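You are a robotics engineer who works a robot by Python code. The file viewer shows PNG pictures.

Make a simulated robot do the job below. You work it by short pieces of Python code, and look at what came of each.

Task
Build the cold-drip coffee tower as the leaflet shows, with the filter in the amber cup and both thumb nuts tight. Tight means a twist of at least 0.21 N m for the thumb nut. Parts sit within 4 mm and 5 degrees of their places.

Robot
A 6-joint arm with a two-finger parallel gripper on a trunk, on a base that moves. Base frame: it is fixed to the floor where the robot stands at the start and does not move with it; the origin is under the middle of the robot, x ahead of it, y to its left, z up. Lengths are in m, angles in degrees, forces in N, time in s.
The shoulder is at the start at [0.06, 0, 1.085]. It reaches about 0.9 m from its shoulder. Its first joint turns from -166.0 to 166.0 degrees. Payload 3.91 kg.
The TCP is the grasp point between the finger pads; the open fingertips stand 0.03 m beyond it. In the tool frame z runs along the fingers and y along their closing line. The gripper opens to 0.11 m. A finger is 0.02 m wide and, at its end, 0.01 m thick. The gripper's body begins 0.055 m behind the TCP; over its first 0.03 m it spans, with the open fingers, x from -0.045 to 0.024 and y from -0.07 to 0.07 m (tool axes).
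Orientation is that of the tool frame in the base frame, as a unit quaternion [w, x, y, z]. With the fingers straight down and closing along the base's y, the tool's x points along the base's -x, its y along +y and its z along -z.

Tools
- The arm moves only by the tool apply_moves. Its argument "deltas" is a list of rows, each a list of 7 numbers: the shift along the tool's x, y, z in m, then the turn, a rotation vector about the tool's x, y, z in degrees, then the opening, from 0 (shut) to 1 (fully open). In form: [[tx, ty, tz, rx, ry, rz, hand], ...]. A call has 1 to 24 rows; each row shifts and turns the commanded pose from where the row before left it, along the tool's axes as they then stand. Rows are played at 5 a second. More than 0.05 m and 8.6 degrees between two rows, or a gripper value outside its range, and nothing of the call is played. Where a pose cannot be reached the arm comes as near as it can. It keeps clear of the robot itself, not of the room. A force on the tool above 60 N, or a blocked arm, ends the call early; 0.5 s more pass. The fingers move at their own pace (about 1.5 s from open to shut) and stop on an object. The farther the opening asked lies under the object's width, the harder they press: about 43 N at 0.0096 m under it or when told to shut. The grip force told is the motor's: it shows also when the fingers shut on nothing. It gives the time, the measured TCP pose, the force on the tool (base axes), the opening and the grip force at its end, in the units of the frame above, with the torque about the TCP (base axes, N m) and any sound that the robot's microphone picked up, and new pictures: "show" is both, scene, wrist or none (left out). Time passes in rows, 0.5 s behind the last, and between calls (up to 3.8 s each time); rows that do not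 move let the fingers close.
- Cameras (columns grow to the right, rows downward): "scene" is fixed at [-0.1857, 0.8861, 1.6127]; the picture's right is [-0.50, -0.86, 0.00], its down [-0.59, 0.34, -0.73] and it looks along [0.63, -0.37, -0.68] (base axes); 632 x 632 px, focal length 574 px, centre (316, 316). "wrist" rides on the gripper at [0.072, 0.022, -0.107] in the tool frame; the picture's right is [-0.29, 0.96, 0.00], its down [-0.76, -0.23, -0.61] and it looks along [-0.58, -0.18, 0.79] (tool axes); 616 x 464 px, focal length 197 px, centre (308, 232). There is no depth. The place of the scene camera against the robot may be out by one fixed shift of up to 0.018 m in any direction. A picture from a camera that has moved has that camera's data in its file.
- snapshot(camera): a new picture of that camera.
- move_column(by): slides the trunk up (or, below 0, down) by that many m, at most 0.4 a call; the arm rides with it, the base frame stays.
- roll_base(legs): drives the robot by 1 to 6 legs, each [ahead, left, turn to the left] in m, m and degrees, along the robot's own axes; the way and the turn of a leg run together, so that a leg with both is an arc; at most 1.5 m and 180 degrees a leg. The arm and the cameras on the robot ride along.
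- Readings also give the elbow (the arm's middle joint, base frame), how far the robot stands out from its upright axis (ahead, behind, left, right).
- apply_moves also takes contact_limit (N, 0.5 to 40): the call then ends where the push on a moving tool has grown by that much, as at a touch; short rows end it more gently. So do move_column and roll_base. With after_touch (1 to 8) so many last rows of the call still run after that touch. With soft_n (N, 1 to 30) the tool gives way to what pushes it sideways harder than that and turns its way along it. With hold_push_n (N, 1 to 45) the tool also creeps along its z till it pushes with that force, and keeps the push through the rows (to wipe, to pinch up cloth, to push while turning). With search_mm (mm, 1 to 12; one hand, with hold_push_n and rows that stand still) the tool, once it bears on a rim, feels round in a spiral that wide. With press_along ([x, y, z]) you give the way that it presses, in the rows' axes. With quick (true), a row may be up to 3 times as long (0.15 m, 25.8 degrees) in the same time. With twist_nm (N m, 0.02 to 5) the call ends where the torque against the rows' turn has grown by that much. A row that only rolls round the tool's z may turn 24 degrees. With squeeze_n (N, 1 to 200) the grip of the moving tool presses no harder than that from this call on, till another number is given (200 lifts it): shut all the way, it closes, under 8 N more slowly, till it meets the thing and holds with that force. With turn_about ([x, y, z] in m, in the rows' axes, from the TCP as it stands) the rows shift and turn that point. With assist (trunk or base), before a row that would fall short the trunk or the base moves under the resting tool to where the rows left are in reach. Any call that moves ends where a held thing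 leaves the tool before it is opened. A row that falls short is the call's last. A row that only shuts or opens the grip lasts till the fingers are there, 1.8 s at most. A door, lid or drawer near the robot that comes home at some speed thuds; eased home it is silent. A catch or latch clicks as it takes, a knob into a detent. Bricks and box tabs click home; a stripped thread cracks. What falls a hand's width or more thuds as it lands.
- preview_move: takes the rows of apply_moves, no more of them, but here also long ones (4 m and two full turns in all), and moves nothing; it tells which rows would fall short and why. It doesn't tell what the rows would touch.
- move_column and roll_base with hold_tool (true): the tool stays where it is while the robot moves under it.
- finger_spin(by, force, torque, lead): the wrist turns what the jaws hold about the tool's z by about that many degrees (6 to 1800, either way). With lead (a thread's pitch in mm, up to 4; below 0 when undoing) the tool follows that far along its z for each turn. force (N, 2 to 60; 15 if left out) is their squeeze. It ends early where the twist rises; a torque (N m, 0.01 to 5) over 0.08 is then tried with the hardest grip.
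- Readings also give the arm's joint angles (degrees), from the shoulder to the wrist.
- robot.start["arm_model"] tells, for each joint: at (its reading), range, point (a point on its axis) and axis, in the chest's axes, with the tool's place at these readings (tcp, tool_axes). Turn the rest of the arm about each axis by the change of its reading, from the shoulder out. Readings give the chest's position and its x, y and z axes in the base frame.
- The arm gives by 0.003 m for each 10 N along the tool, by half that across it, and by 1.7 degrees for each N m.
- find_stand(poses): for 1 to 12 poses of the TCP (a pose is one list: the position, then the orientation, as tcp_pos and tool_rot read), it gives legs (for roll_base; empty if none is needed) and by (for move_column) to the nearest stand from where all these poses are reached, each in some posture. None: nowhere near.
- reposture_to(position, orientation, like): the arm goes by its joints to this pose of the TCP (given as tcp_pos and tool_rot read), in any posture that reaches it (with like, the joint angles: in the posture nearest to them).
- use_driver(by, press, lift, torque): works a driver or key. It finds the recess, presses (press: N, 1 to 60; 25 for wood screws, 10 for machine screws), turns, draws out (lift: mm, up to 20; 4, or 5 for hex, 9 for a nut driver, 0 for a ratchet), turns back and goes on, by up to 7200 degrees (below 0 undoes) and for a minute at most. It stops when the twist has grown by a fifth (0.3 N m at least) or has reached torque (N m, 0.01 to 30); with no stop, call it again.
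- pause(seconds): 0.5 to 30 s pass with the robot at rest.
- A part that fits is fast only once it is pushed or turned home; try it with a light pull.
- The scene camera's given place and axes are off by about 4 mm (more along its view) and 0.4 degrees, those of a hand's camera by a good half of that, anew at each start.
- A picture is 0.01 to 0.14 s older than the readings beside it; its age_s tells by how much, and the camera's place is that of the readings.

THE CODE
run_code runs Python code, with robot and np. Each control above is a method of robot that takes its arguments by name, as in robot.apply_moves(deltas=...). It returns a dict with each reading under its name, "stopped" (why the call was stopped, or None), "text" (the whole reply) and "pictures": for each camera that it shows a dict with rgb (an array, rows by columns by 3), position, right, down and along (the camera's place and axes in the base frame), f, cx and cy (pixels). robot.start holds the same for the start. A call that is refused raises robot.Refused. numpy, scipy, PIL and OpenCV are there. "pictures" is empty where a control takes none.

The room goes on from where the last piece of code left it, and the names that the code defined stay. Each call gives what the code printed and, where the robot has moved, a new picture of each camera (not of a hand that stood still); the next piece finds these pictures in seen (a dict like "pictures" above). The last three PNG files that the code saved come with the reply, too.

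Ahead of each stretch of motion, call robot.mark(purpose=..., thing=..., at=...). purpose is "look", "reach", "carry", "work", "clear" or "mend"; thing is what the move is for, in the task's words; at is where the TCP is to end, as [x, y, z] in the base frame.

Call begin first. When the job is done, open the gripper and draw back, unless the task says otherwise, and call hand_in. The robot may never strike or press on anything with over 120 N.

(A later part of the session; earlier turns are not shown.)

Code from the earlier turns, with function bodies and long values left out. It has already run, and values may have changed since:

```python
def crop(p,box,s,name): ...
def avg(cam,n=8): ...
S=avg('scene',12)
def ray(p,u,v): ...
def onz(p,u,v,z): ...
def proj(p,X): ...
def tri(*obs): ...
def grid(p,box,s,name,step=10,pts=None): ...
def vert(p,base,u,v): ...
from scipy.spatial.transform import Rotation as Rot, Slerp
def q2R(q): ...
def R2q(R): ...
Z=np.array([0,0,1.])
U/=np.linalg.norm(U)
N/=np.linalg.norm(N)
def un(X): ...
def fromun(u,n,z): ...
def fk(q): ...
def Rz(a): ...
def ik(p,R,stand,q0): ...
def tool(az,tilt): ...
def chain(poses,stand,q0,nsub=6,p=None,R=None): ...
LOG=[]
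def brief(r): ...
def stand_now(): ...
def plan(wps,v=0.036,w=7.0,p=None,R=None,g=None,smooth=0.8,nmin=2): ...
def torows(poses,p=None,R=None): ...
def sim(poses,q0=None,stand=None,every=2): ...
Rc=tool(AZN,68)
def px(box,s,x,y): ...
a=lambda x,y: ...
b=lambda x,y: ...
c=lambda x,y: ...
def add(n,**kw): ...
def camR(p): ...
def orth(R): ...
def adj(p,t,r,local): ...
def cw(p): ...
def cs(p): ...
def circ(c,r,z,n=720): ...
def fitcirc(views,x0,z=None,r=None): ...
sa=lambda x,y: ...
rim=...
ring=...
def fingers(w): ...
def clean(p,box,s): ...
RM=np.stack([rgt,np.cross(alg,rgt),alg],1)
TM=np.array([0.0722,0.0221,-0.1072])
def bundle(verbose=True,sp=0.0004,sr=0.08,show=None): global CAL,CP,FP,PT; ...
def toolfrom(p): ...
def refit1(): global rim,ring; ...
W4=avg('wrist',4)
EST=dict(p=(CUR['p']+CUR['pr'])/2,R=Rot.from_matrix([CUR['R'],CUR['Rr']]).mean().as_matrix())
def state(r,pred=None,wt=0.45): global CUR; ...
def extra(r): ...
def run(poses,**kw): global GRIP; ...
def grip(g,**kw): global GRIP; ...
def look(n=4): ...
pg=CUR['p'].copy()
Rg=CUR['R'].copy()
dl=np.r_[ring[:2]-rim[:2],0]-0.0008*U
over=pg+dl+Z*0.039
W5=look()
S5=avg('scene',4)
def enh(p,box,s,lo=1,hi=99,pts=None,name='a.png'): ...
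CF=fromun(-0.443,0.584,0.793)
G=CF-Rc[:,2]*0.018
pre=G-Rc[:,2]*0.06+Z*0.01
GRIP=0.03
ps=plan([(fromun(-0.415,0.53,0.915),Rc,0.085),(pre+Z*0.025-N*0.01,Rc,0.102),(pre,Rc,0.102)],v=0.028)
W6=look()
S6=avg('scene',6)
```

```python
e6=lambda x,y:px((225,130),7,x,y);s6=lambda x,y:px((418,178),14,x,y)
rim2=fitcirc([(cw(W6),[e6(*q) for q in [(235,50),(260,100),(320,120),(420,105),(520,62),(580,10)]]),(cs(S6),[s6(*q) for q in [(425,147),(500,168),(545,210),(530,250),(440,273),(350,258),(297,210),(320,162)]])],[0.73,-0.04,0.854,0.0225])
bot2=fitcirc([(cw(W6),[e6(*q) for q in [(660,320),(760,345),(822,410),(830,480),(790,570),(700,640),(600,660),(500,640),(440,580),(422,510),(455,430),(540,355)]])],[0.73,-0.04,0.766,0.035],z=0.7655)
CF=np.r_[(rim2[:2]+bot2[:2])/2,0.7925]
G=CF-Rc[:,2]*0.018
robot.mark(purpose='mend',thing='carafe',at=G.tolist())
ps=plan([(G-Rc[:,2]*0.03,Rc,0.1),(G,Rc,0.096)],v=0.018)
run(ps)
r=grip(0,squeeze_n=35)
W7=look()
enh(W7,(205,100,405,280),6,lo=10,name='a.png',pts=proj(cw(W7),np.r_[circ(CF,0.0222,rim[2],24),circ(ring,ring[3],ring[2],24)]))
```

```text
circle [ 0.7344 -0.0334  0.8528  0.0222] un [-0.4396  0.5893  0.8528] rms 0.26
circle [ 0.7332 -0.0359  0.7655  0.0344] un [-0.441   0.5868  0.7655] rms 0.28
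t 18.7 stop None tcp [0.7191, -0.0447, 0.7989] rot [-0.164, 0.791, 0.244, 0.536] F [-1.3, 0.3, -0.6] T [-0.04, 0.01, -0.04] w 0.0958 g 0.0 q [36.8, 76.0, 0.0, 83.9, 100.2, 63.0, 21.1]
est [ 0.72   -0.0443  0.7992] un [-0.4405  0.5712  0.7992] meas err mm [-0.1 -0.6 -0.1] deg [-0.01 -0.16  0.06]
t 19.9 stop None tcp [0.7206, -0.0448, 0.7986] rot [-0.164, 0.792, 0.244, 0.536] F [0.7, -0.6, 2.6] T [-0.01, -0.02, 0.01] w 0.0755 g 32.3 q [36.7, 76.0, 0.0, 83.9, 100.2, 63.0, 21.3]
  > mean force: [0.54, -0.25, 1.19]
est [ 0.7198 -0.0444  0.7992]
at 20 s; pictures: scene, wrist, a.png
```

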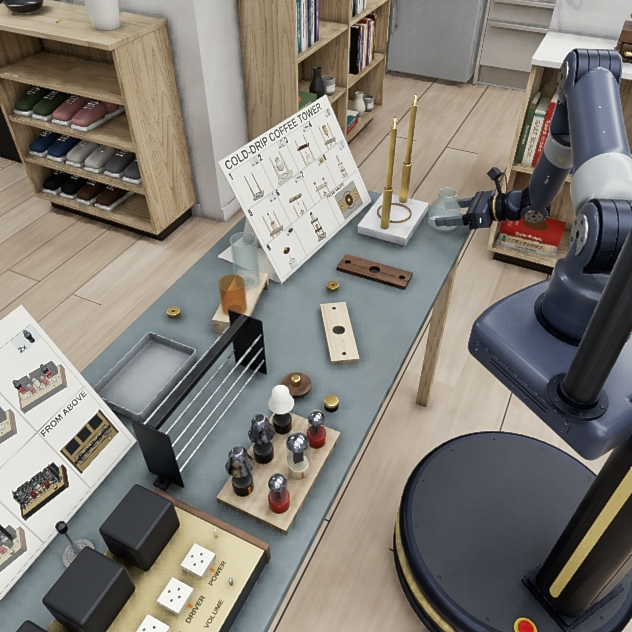

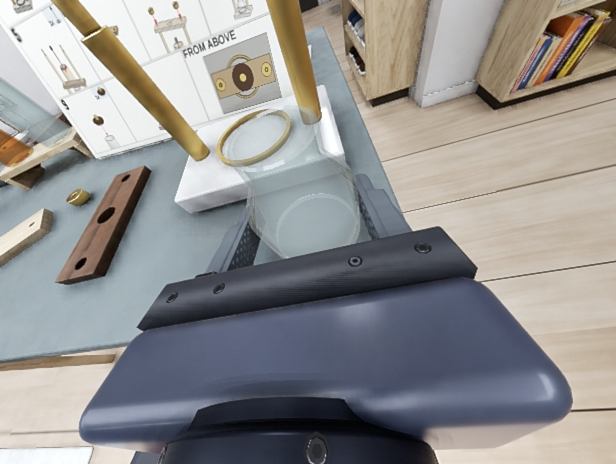

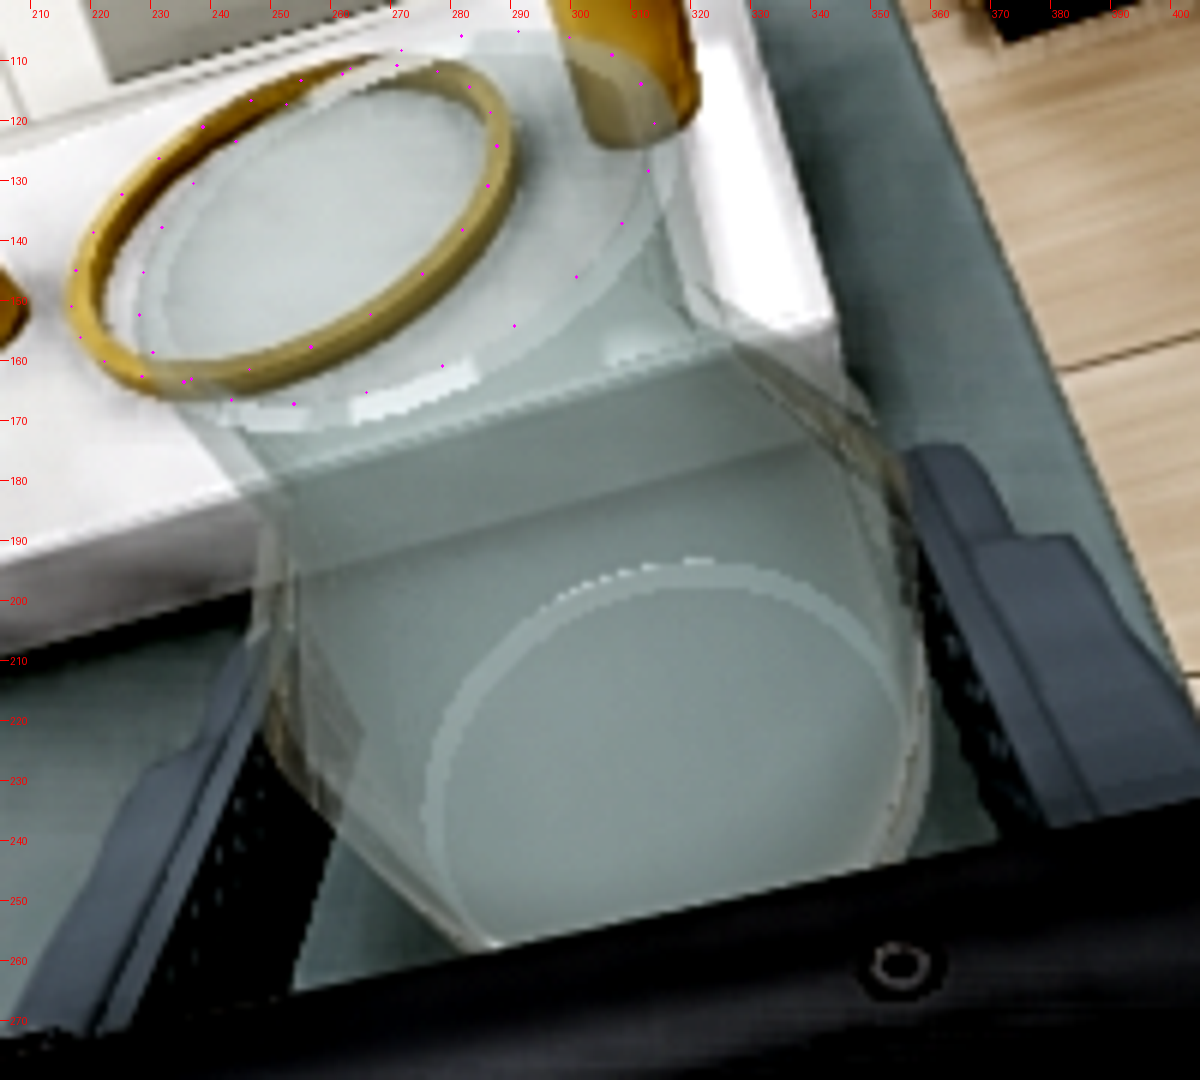

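```python
e7=lambda x,y:px((205,100),6,x,y);e4=lambda x,y:px((160,20),4.5,x,y);e5=lambda x,y:px((190,100),5.5,x,y)
ringv=[(cw(W7),[e7(*q) for q in [(410,70),(480,90),(503,150),(470,235),(380,316),(260,372),(170,383),(103,348),(83,290),(113,212),(200,130),(300,84)]]),
 (cw(W5),[e5(*q) for q in [(690,534),(620,570),(583,608),(575,780),(630,820),(695,834),(800,534),(860,572),(895,660),(878,745)]]),
 (CP['W2'],[a(*q) for q in [(660,494),(740,510),(770,570),(745,640),(680,708),(560,742),(480,715),(458,655),(490,580),(570,520)]]),(CP['W1'],[c(*q) for q in [(290,948),(220,972),(194,1030),(220,1083),(295,1107),(355,1093),(350,962)]])]
ring=fitcirc(ringv,[0.81,0.07,0.787,0.043])
for v in ringv: fitcirc([v],ring,z=ring[2])
cf7=fitcirc([(cw(W7),[e7(*q) for q in [(700,572),(820,605),(895,680),(560,605),(470,695),(435,800),(450,890)]])],[0.73,-0.04,0.766,0.035],z=0.7655)
rim7=fitcirc([(cw(W7),[e7(*q) for q in [(520,42),(610,62),(657,140),(620,250),(520,340),(410,395),(290,420),(190,385),(148,310),(185,205),(290,112),(400,60)]])],[0.73,-0.04,0.853,0.022],z=0.853)
pg=CUR['p'].copy();Rg=CUR['R'].copy()
cc=(cf7[:2]+rim7[:2])/2
dl=np.r_[ring[:2]-cc,0];print(dl,un(dl))
robot.mark(purpose='carry',thing='carafe',at=(pg+dl+Z*0.025).tolist())
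mid=pg+Z*0.045+U*(dl@U)+N*0.03
ps=plan([(pg+Z*0.036+U*0.004,Rg,0),(mid,Rg,0)],v=0.016)
run(ps)
W8=look()
off=CUR['p']-pg
enh(W8,(205,100,405,280),6,lo=10,name='a.png',pts=proj(cw(W8),np.r_[circ(rim7[:2]+off[:2],rim7[3],rim7[2]+off[2],24),circ(cf7[:2]+off[:2],cf7[3],cf7[2]+off[2],24),circ(ring,ring[3],ring[2],24)]))
```

```text
circle [0.8059 0.0736 0.7901 0.0429] un [-0.3911  0.7085  0.7901] rms 0.57
circle [0.8057 0.0737 0.7901 0.0431] un [-0.3909  0.7084  0.7901] rms 0.41
circle [0.8066 0.0726 0.7901 0.0425] un [-0.3923  0.7085  0.7901] rms 0.37
circle [0.8058 0.0754 0.7901 0.0433] un [-0.3896  0.7094  0.7901] rms 0.23
circle [0.8049 0.0741 0.7901 0.0428] un [-0.3901  0.7079  0.7901] rms 0.21
circle [ 0.7332 -0.0363  0.7655  0.0346] un [-0.4413  0.5866  0.7655] rms 0.36
circle [ 0.7341 -0.0344  0.853   0.0225] un [-0.4403  0.5885  0.853 ] rms 0.47
[0.0723 0.109  0.    ] [0.0497 0.121  0.    ]
t 22.0 stop None tcp [0.7174, 0.014, 0.8439] rot [-0.164, 0.792, 0.243, 0.535] F [0.0, 0.6, -1.0] T [-0.01, 0.05, 0.02] w 0.0755 g 32.1 q [30.1, 67.6, 0.0, 94.7, 107.9, 61.4, 18.1]
est [0.7169 0.0142 0.844 ] un [-0.3904  0.6015  0.844 ] meas err mm [ 0.2  1.3 -0.4] deg [-0.01  0.06  0.03]
at 22 s; pictures: scene, wrist, a.png
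```

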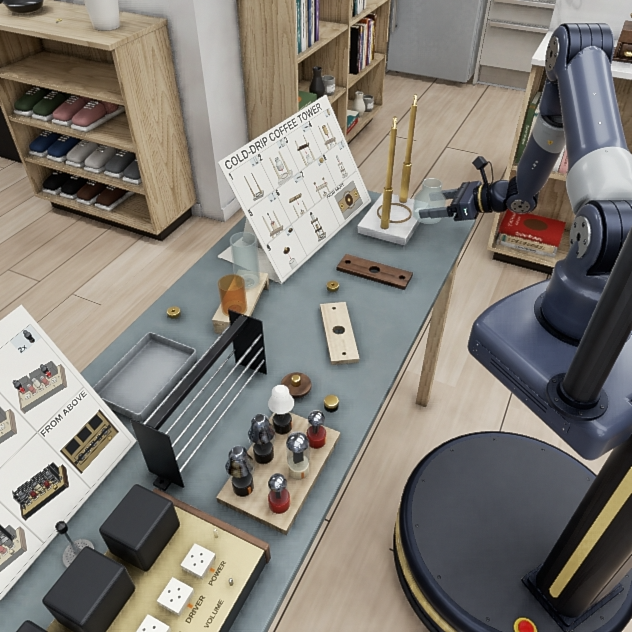

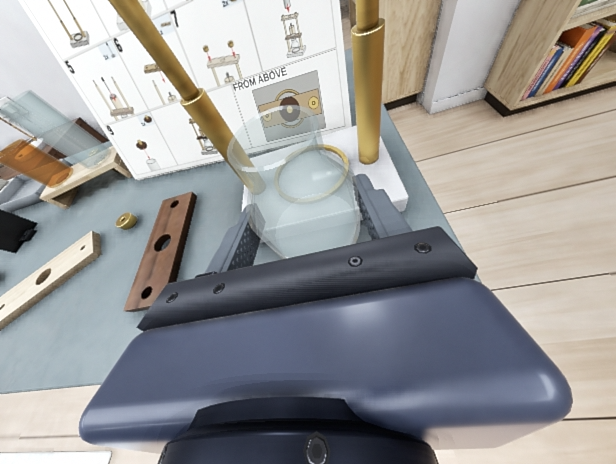

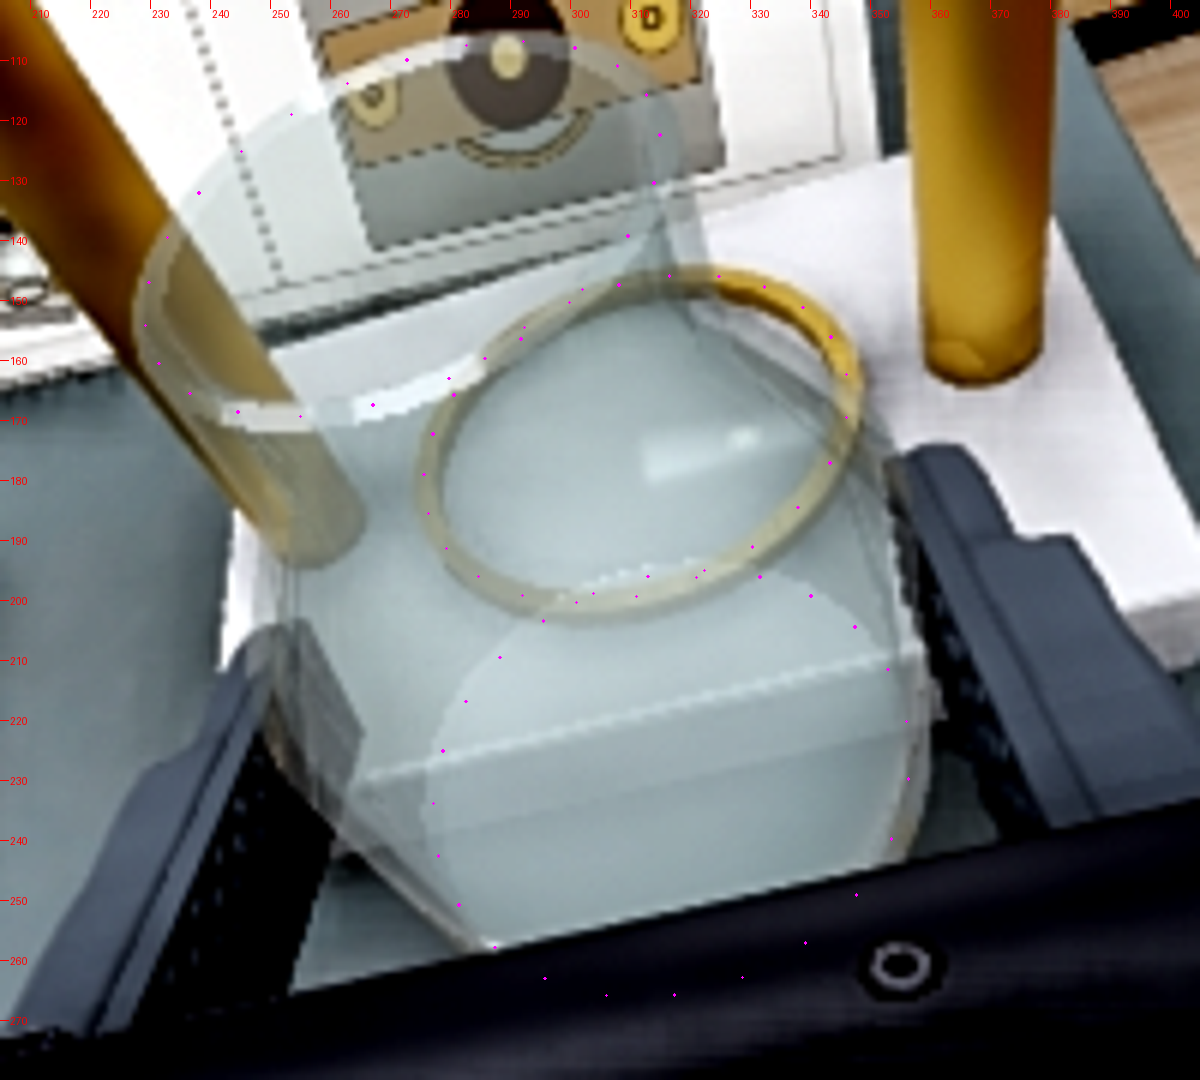

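```python
tgt=pg+dl-0.0003*U
ps=plan([(tgt+Z*0.044,Rg,0),(tgt+Z*0.035,Rg,0)],v=0.02)
run(ps)
def down(z,limit=4,step=0.003,xy=None,R=None,**kw):
    p=CUR['p'].copy();R=CUR['R'] if R is None else R;q=p.copy();q[2]=z
    if xy is not None:q[:2]=xy[:2]
    n=max(1,int(np.ceil(abs(z-p[2])/step)))
    poses=[]
    for k in range(1,n+1):
        s=p+(q-p)*k/n;s[:2]=p[:2]+(q-p)[:2]*min(1,k/2);poses.append((s,R,GRIP))
    return run(poses,contact_limit=limit,**kw)
r=down(tgt[2]+0.018,4,xy=tgt,R=Rg)
print('rise over table',CUR['p'][2]-pg[2])
W9=look();S9=avg('scene',6)
enh(W9,(205,100,405,280),6,lo=10,name='a.png')
grid(cs(S9),(350,150,450,250),10,'b.png',pts=proj(cs(S9),circ(ring,0.0225,0.786+0.0915,24)))
```

```text
t 23.8 stop None tcp [0.7924, 0.0625, 0.8338] rot [-0.165, 0.792, 0.245, 0.534] F [-0.4, 0.0, -1.8] T [0.01, 0.01, -0.03] w 0.0755 g 32.4 q [19.8, 71.4, 0.0, 84.3, 114.6, 55.6, 23.8]
est [0.7927 0.0638 0.8337] un [-0.3918  0.6921  0.8337] meas err mm [ 0.8 -0.8 -1. ] deg [0.01 0.11 0.04]
t 25.2 stop stopped in row 5: the force on the tool changed by as much as was asked; the commanded pose now lies on the row's line, as far along as the tool got tcp [0.7932, 0.0637, 0.8277] rot [-0.165, 0.792, 0.244, 0.535] F [-0.3, -0.2, 0.5] T [0.04, -0.08, 0.04] w 0.0755 g 31.7 q [19.8, 72.3, 0.0, 83.7, 114.9, 55.8, 23.3]
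  > stopped in row 5: the force on the tool changed by as much as was asked; the commanded pose now lies on the row's line, as far along as the tool got
est [0.7932 0.0638 0.8273] un [-0.3921  0.6924  0.8273] meas err mm [ 0.8 -0.5 10.1] deg [-0.03  0.09  0.06]
rise over table 0.02810142419052053
at 25 s; pictures: scene, wrist, a.png, b.png
```

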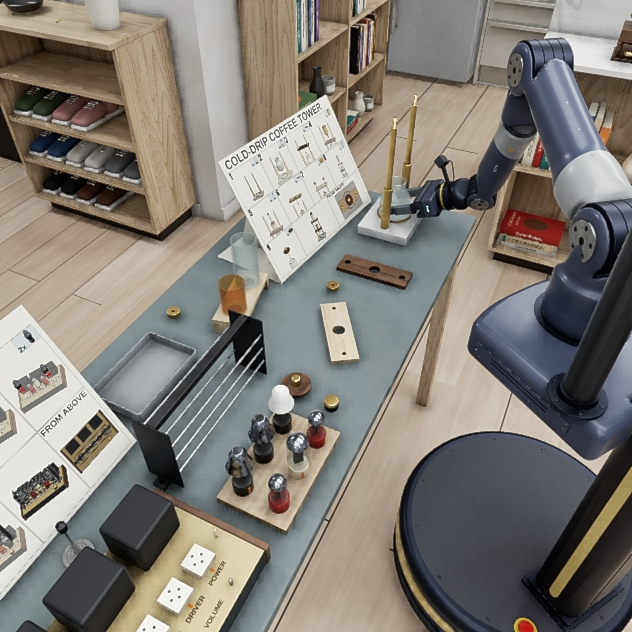

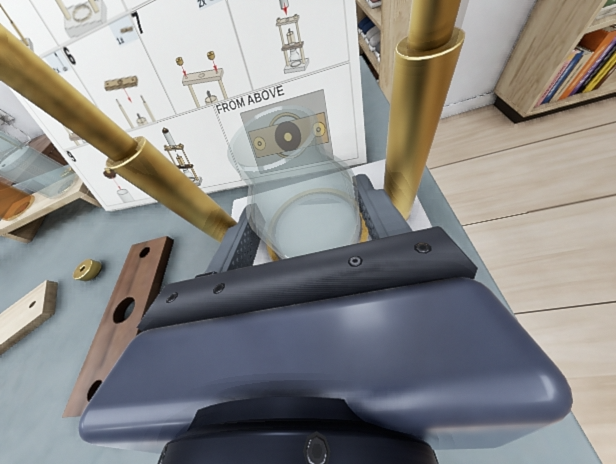

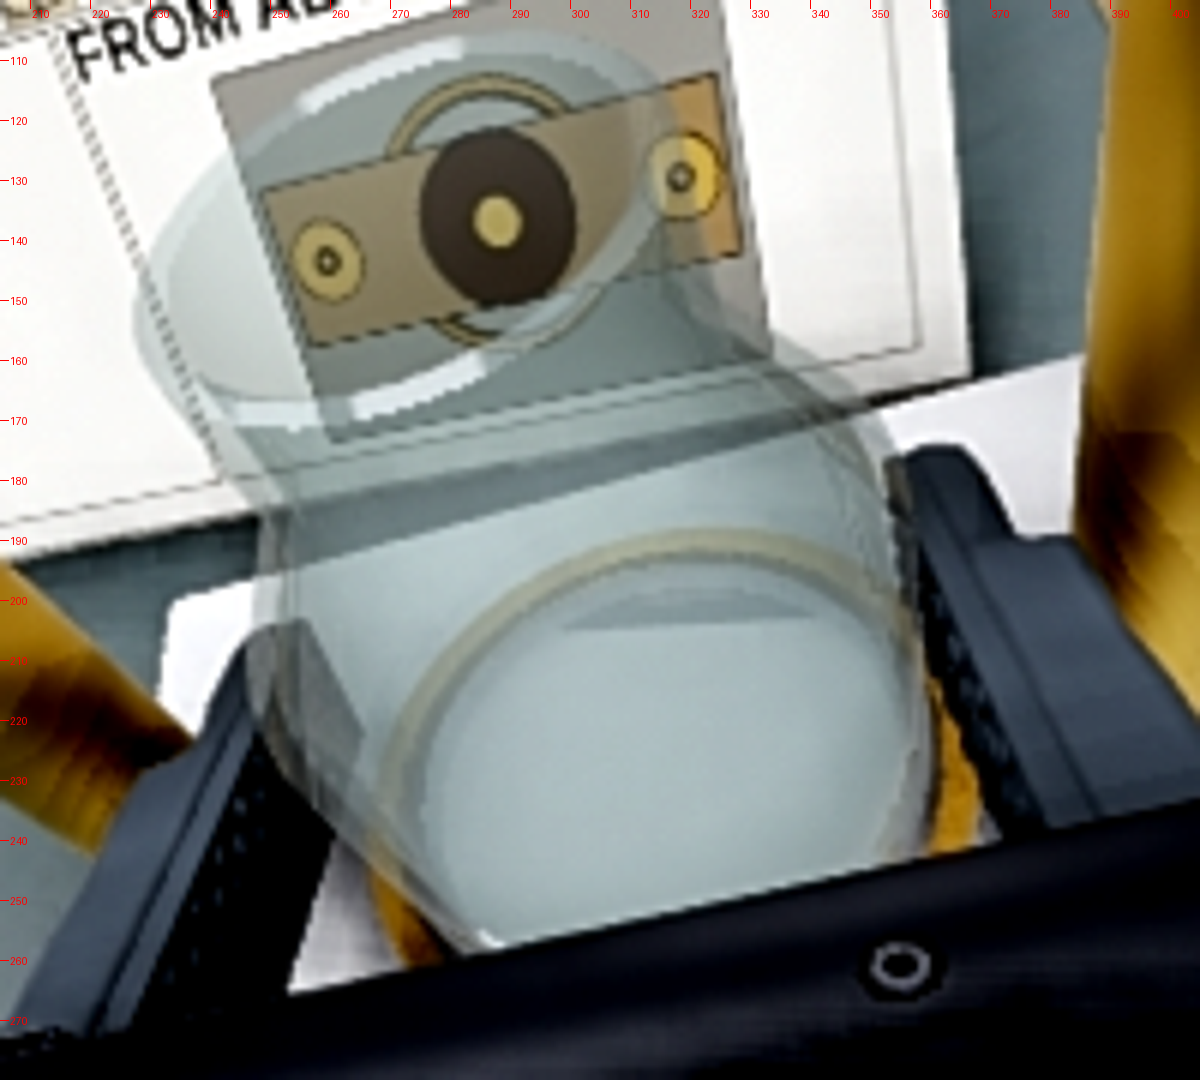

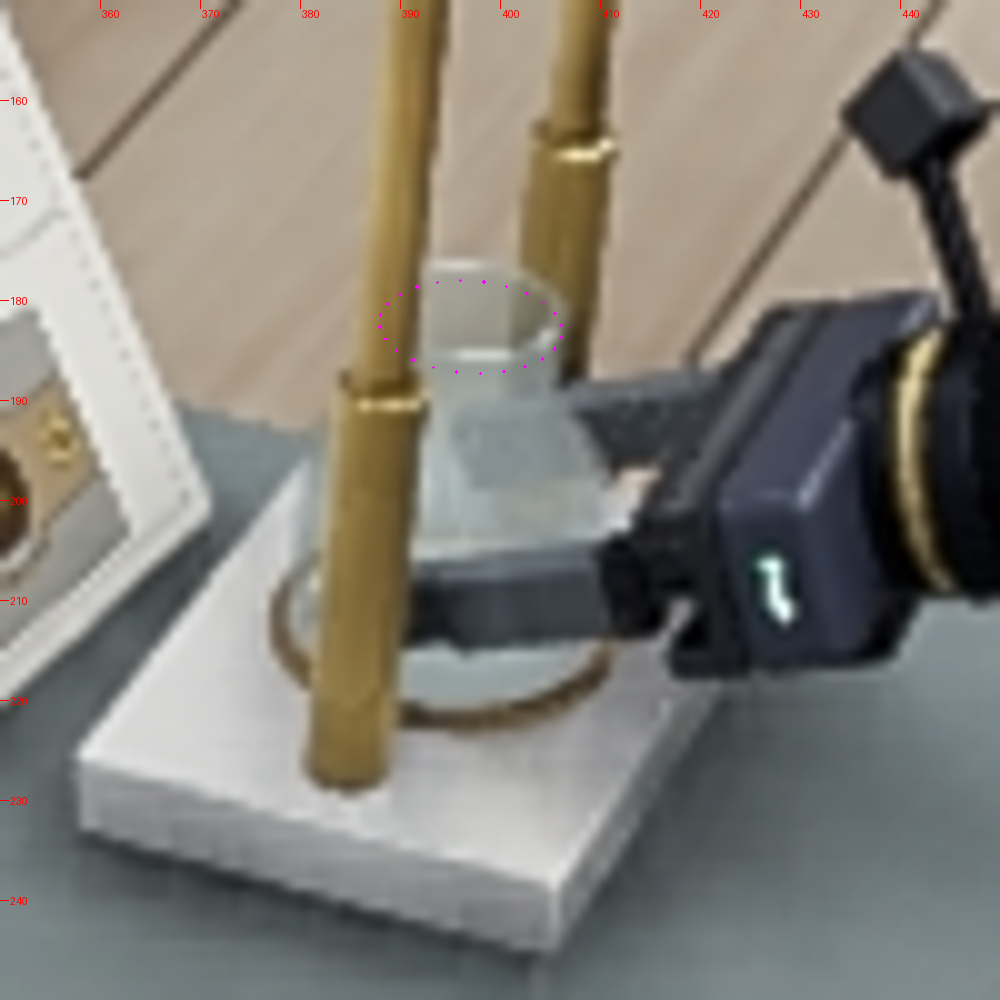

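```python
e9=e7
r9=fitcirc([(cw(W9),[e9(*q) for q in [(700,540),(800,555),(870,592),(600,556),(500,610),(430,690),(393,780),(390,880),(415,945),(952,830),(945,720)]])],ring,z=ring[2])
off=CUR['p']-pg;print('carafe',cc+off[:2],un(np.r_[cc+off[:2],0]))
print('dark bottom',vert(CP['W2'],PT['Dc3'],*b(1223,170)),vert(CP['W2'],PT['Dc2'],*b(1085,716)),'light bottom',vert(CP['W2'],PT['Lc1'],*b(671,508)))
print('M1',tri((CP['W1'],*c(306,793)),(CP['W2'],*a(279,905)),(cw(W4),*e4(170,971))))
print('M4',tri((CP['W2'],*a(925,368)),(cw(W4),*e4(739,497)),(CP['S'],382.5,193)))
print('M3',tri((CP['W1'],*c(553,976)),(cw(W4),*e4(238,653)),(cw(W9),*e9(172,600)),(cw(W5),*e5(388,562))))
print(robot.pause(seconds=0.5)['text']) if False else None
grid(cw(W9),(255,175,385,275),9,'a.png',pts=proj(cw(W9),np.r_[circ(cc+off[:2],0.038,0.7605+off[2],48)]))
enh(W7,(160,150,260,225),10,name='b.png')
```

```text
circle [0.807  0.0742 0.7901 0.0425] un [-0.3912  0.7097  0.7901] rms 0.46
carafe [0.807  0.0729] [-0.3923  0.709   0.    ]
dark bottom [0.7407 0.262  0.761 ] [0.6024 0.1677 0.7615] light bottom [0.5945 0.3566 0.7615]
M1 (array([0.703 , 0.1134, 0.7864]), array([0.0003, 0.0015, 0.0013]))
M4 (array([0.9102, 0.036 , 0.7846]), array([0.0007, 0.0009, 0.0013]))
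M3 (array([0.8104, 0.1832, 0.7862]), array([0.0007, 0.0009, 0.0006, 0.0004]))
at 25 s; pictures: a.png, b.png
```

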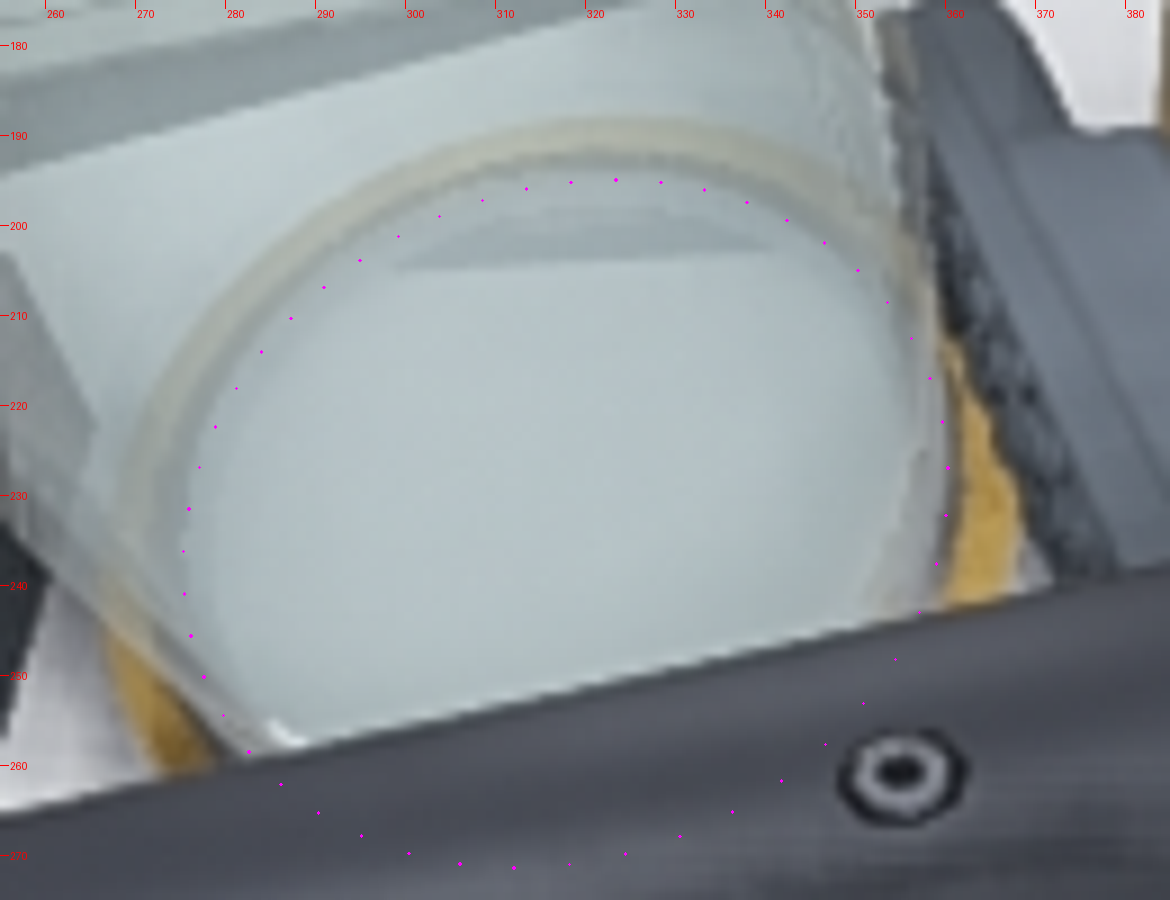

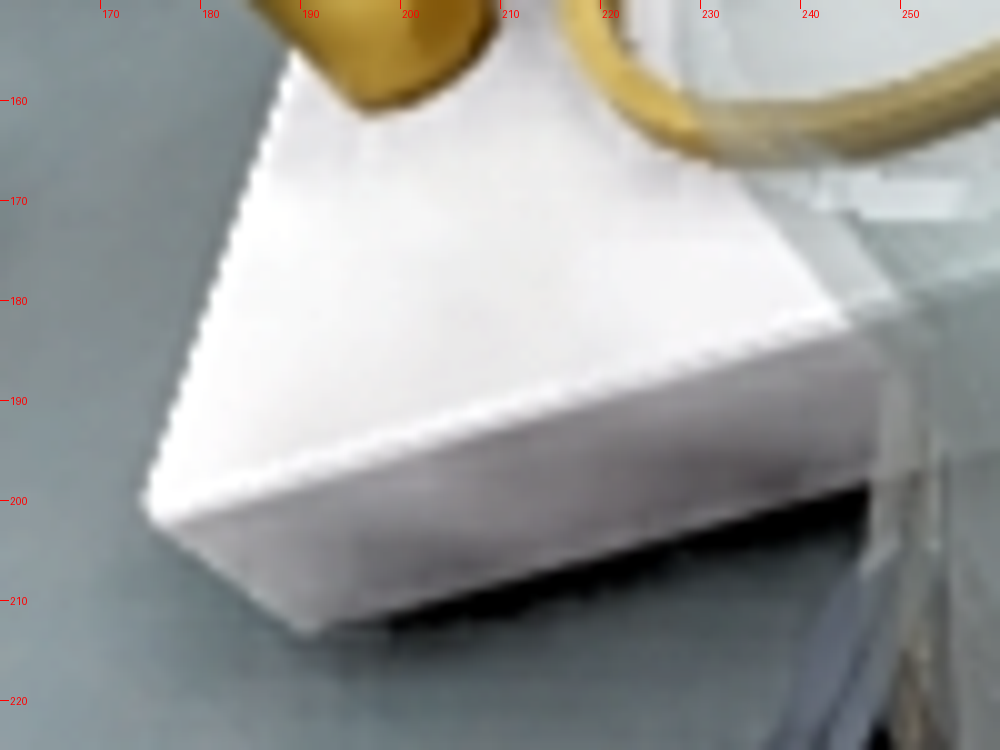

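```python
dax=PT['D3']-PT['D1'];azD=np.degrees(np.arctan2(dax[1],dax[0]));dax[2]=0;dax/=np.linalg.norm(dax);print(azD)
TI=48
Rd=tool(azD,TI)
hz=0.03*np.cos(np.radians(TI))+0.01*np.sin(np.radians(TI))
Gd=PT['D1']-dax*0.0165;Gd[2]=0.761+hz+0.0015
preD=Gd-Rd[:,2]*0.045+Z*0.005
p0=CUR['p']
GRIP=0.086
psA=plan([(p0-N*0.05+Z*0.012,Rg,0.086),(p0-N*0.11+Z*0.03+U*0.02,Rg,0.086),(preD+Z*0.03-U*0.06,tool(azD,54),0.08),(preD,Rd,0.078)],v=0.032)
q=sim(psA);print(len(psA))
psB=plan([(Gd,Rd,0.075)],p=preD,R=Rd,v=0.02);q=sim(psB,q)
print(robot.preview_move(deltas=torows(psA+psB))['text'])
```

```text
33.97168213922291
0 [-0.392  0.683  0.83 ] [ 21.  72.   0.  85. 114.  56.  23.] step 1 
2 [-0.388  0.635  0.842] [ 26.  69.   0.  92. 112.  59.  20.] step 4 
4 [-0.364  0.589  0.855] [ 30.  65.   0. 101. 110.  61.  15.] step 5 
6 [-0.312  0.572  0.856] [ 27.  61.   0. 111. 115.  58.   8.] step 5 
8 [-0.253  0.562  0.854] [ 21.  58.   0. 121. 124.  55.   2.] step 5 
10 [-0.199  0.558  0.839] [ 12.  59.   0. 127. 137.  55.  -5.] step 7 
12 [-0.171  0.558  0.825] [  5.  61.   0. 129. 145.  55.  -7.] step 2 
13
0 [-0.171  0.562  0.821] [  5.  61.   0. 128. 146.  55.  -7.] step 1 
2 [-0.171  0.58   0.802] [  2.  65.   0. 124. 148.  55.  -6.] step 2 
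4 [-0.171  0.592  0.79 ] [  0.  67.   0. 121. 149.  55.  -6.] step 1 
every row is in reach
at 25 s; pictures: scene, wrist
```

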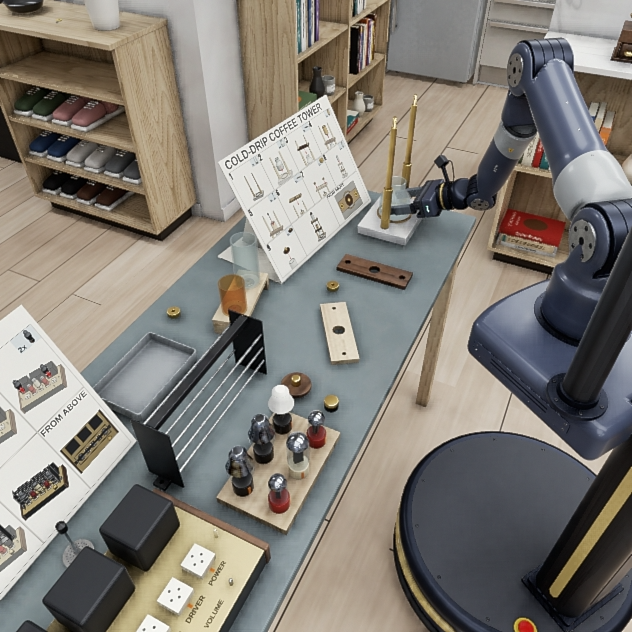

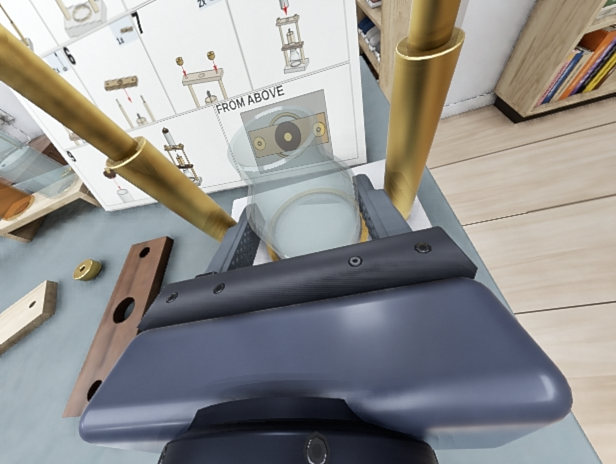

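```python
robot.mark(purpose='clear',thing='carafe',at=(p0-N*0.1+Z*0.03).tolist())
grip(0.086,squeeze_n=200)
robot.mark(purpose='reach',thing='dark shelf',at=Gd.tolist())
p0=CUR['p']
psA=plan([(p0-N*0.05+Z*0.012,Rg,0.086),(p0-N*0.11+Z*0.03+U*0.02,Rg,0.086),(preD+Z*0.03-U*0.06,tool(azD,54),0.08),(preD,Rd,0.078)],v=0.032)
run(psA)
W10=look();S10=avg('scene',6)
def rect(c,ax,L,Wd,z,n=12):
    e=np.cross(Z,ax);c=np.r_[c[:2],z];t=np.linspace(-1,1,n)[:,None]
    return np.r_[c+ax*L/2*t+e*Wd/2,c+ax*L/2*t-e*Wd/2,c+e*Wd/2*t+ax*L/2,c+e*Wd/2*t-ax*L/2]
grid(cw(W10),(215,50,395,260),6,'a.png',pts=proj(cw(W10),np.r_[rect(PT['D2'],dax,0.169,0.055,0.772),[PT['D1'],PT['D2'],PT['D3']]]))
grid(cs(S10),(350,150,450,250),10,'b.png',pts=proj(cs(S10),circ(ring,0.0225,0.7875+0.0925,24)))
```

```text
t 25.8 stop None tcp [0.7928, 0.0636, 0.8278] rot [-0.162, 0.793, 0.241, 0.535] F [0.8, 0.5, 0.5] T [0.0, -0.01, 0.0] w 0.0863 g 0.1 q [19.7, 72.2, 0.0, 84.1, 115.7, 55.6, 23.0]
  > mean force: [-0.37, 0.03, -0.16]
est [0.7931 0.0638 0.8277]
t 29.6 stop None tcp [0.5588, 0.1723, 0.8227] rot [-0.119, 0.872, 0.266, 0.393] F [0.9, -0.4, -0.4] T [-0.05, 0.01, -0.02] w 0.078 g 0.1 q [5.6, 61.3, 0.0, 128.6, 145.4, 56.3, -7.7]
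est [0.5585 0.1717 0.8239] un [-0.1711  0.5587  0.8239] meas err mm [ 0.4  0.3 -2.1] deg [ 0.04 -0.2  -0.04]
at 30 s; pictures: scene, wrist, a.png, b.png
```

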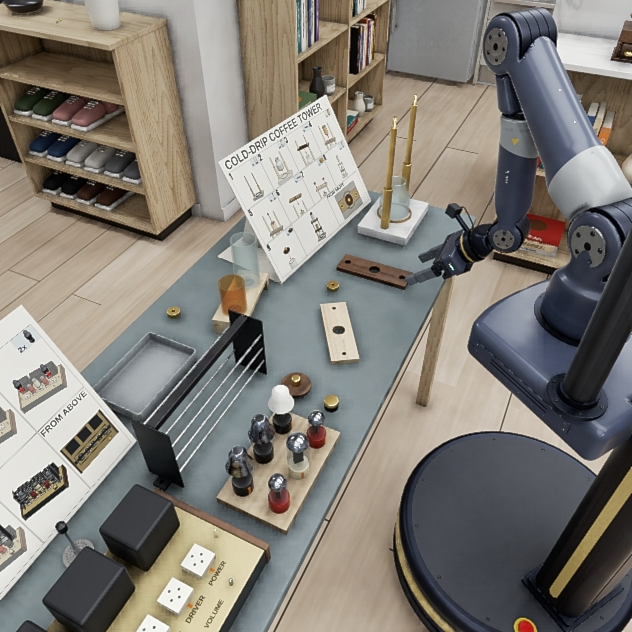

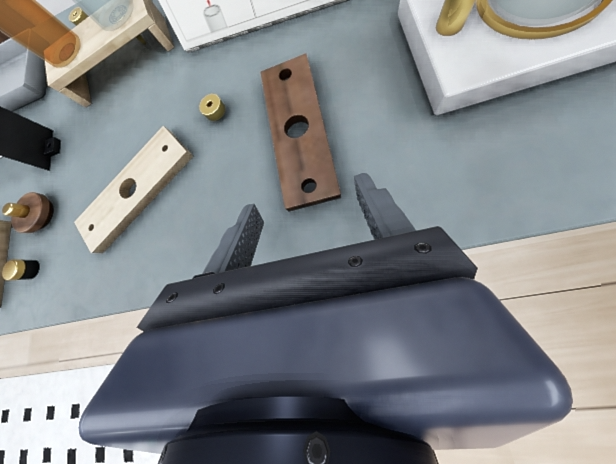

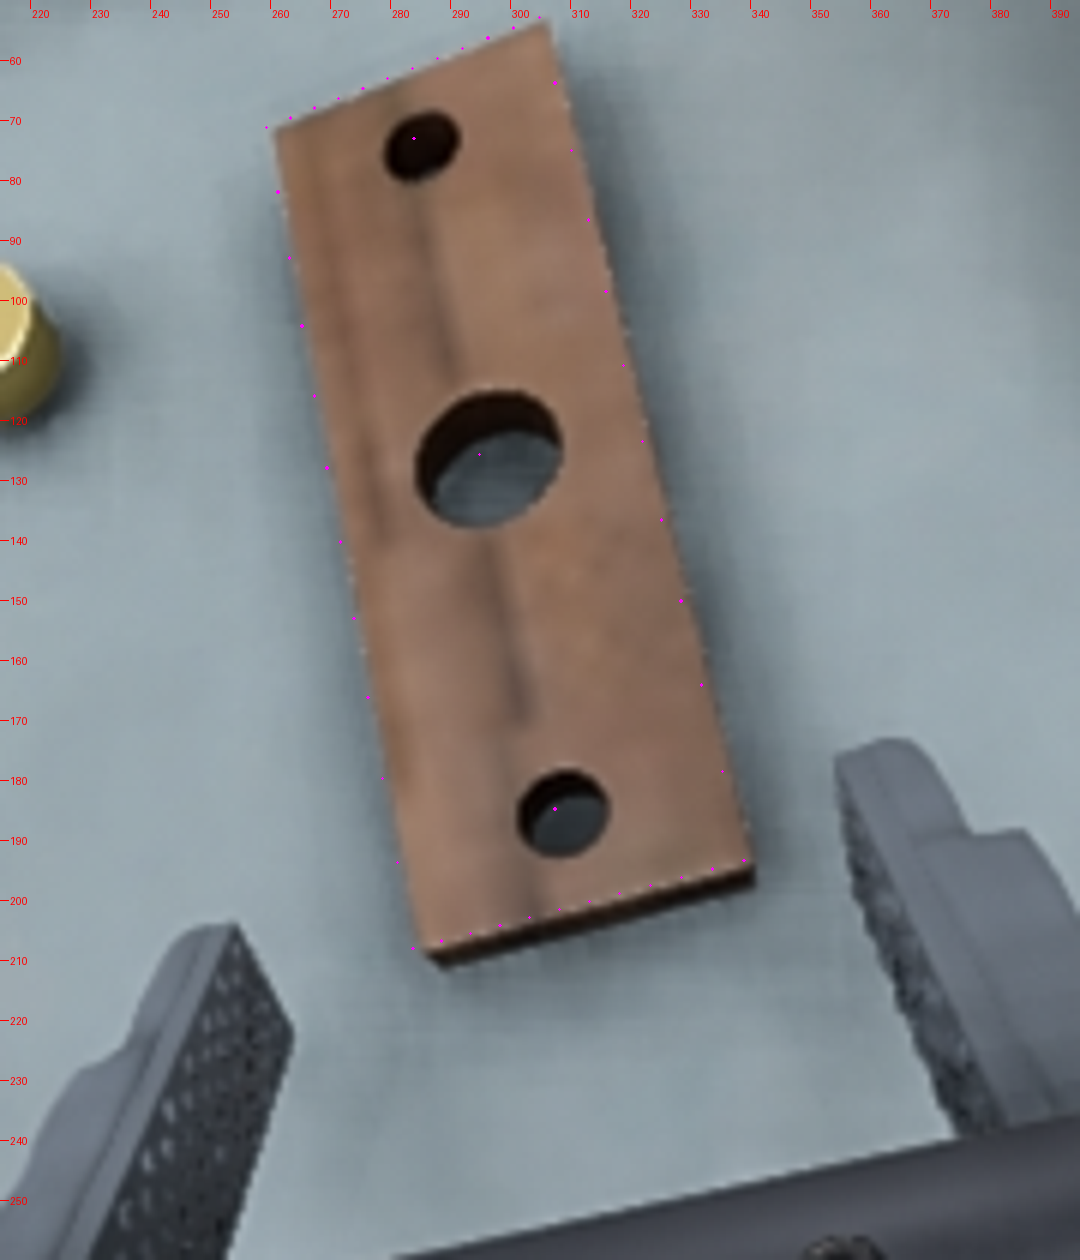

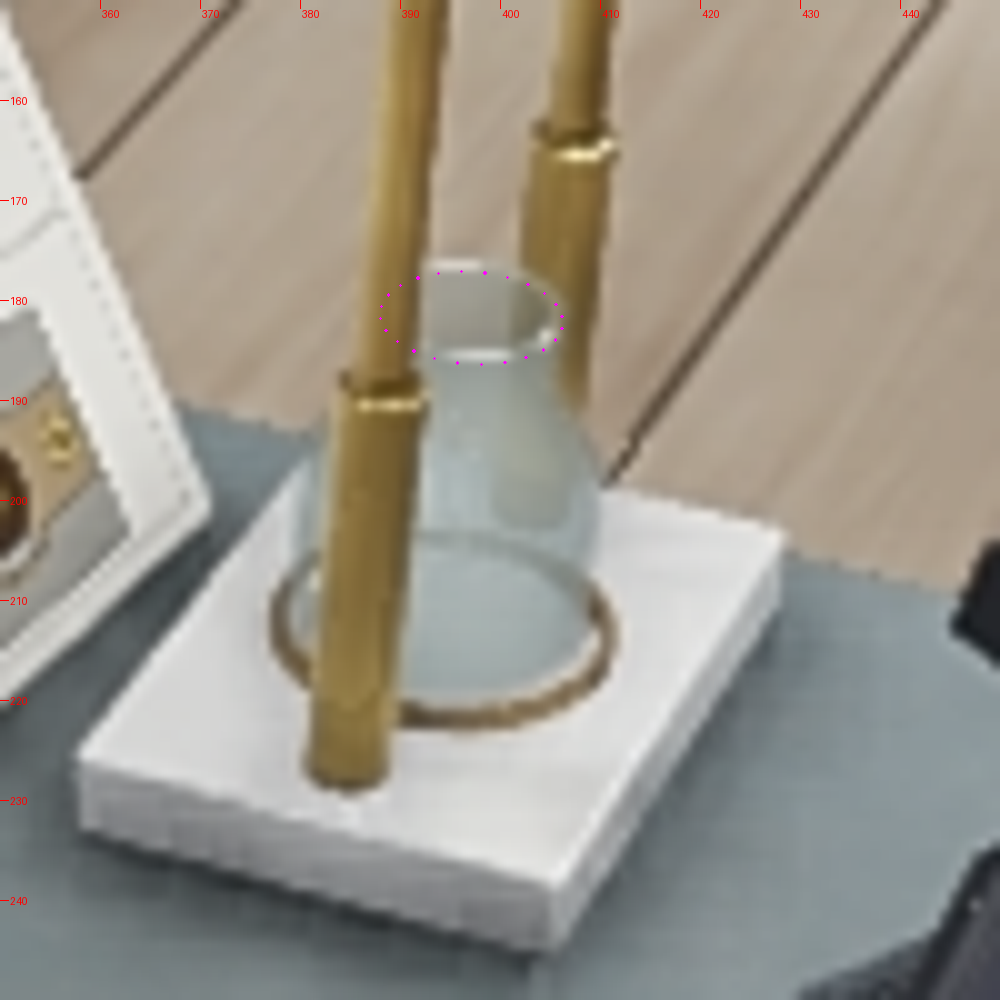

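```python
grid(W10,(65,30,245,260),6,'a.png')
grid(W10,(380,0,616,130),5.5,'b.png')
grid(W8,(0,150,210,335),6,'c.png')
```

```text
at 30 s; pictures: a.png, b.png, c.png
```

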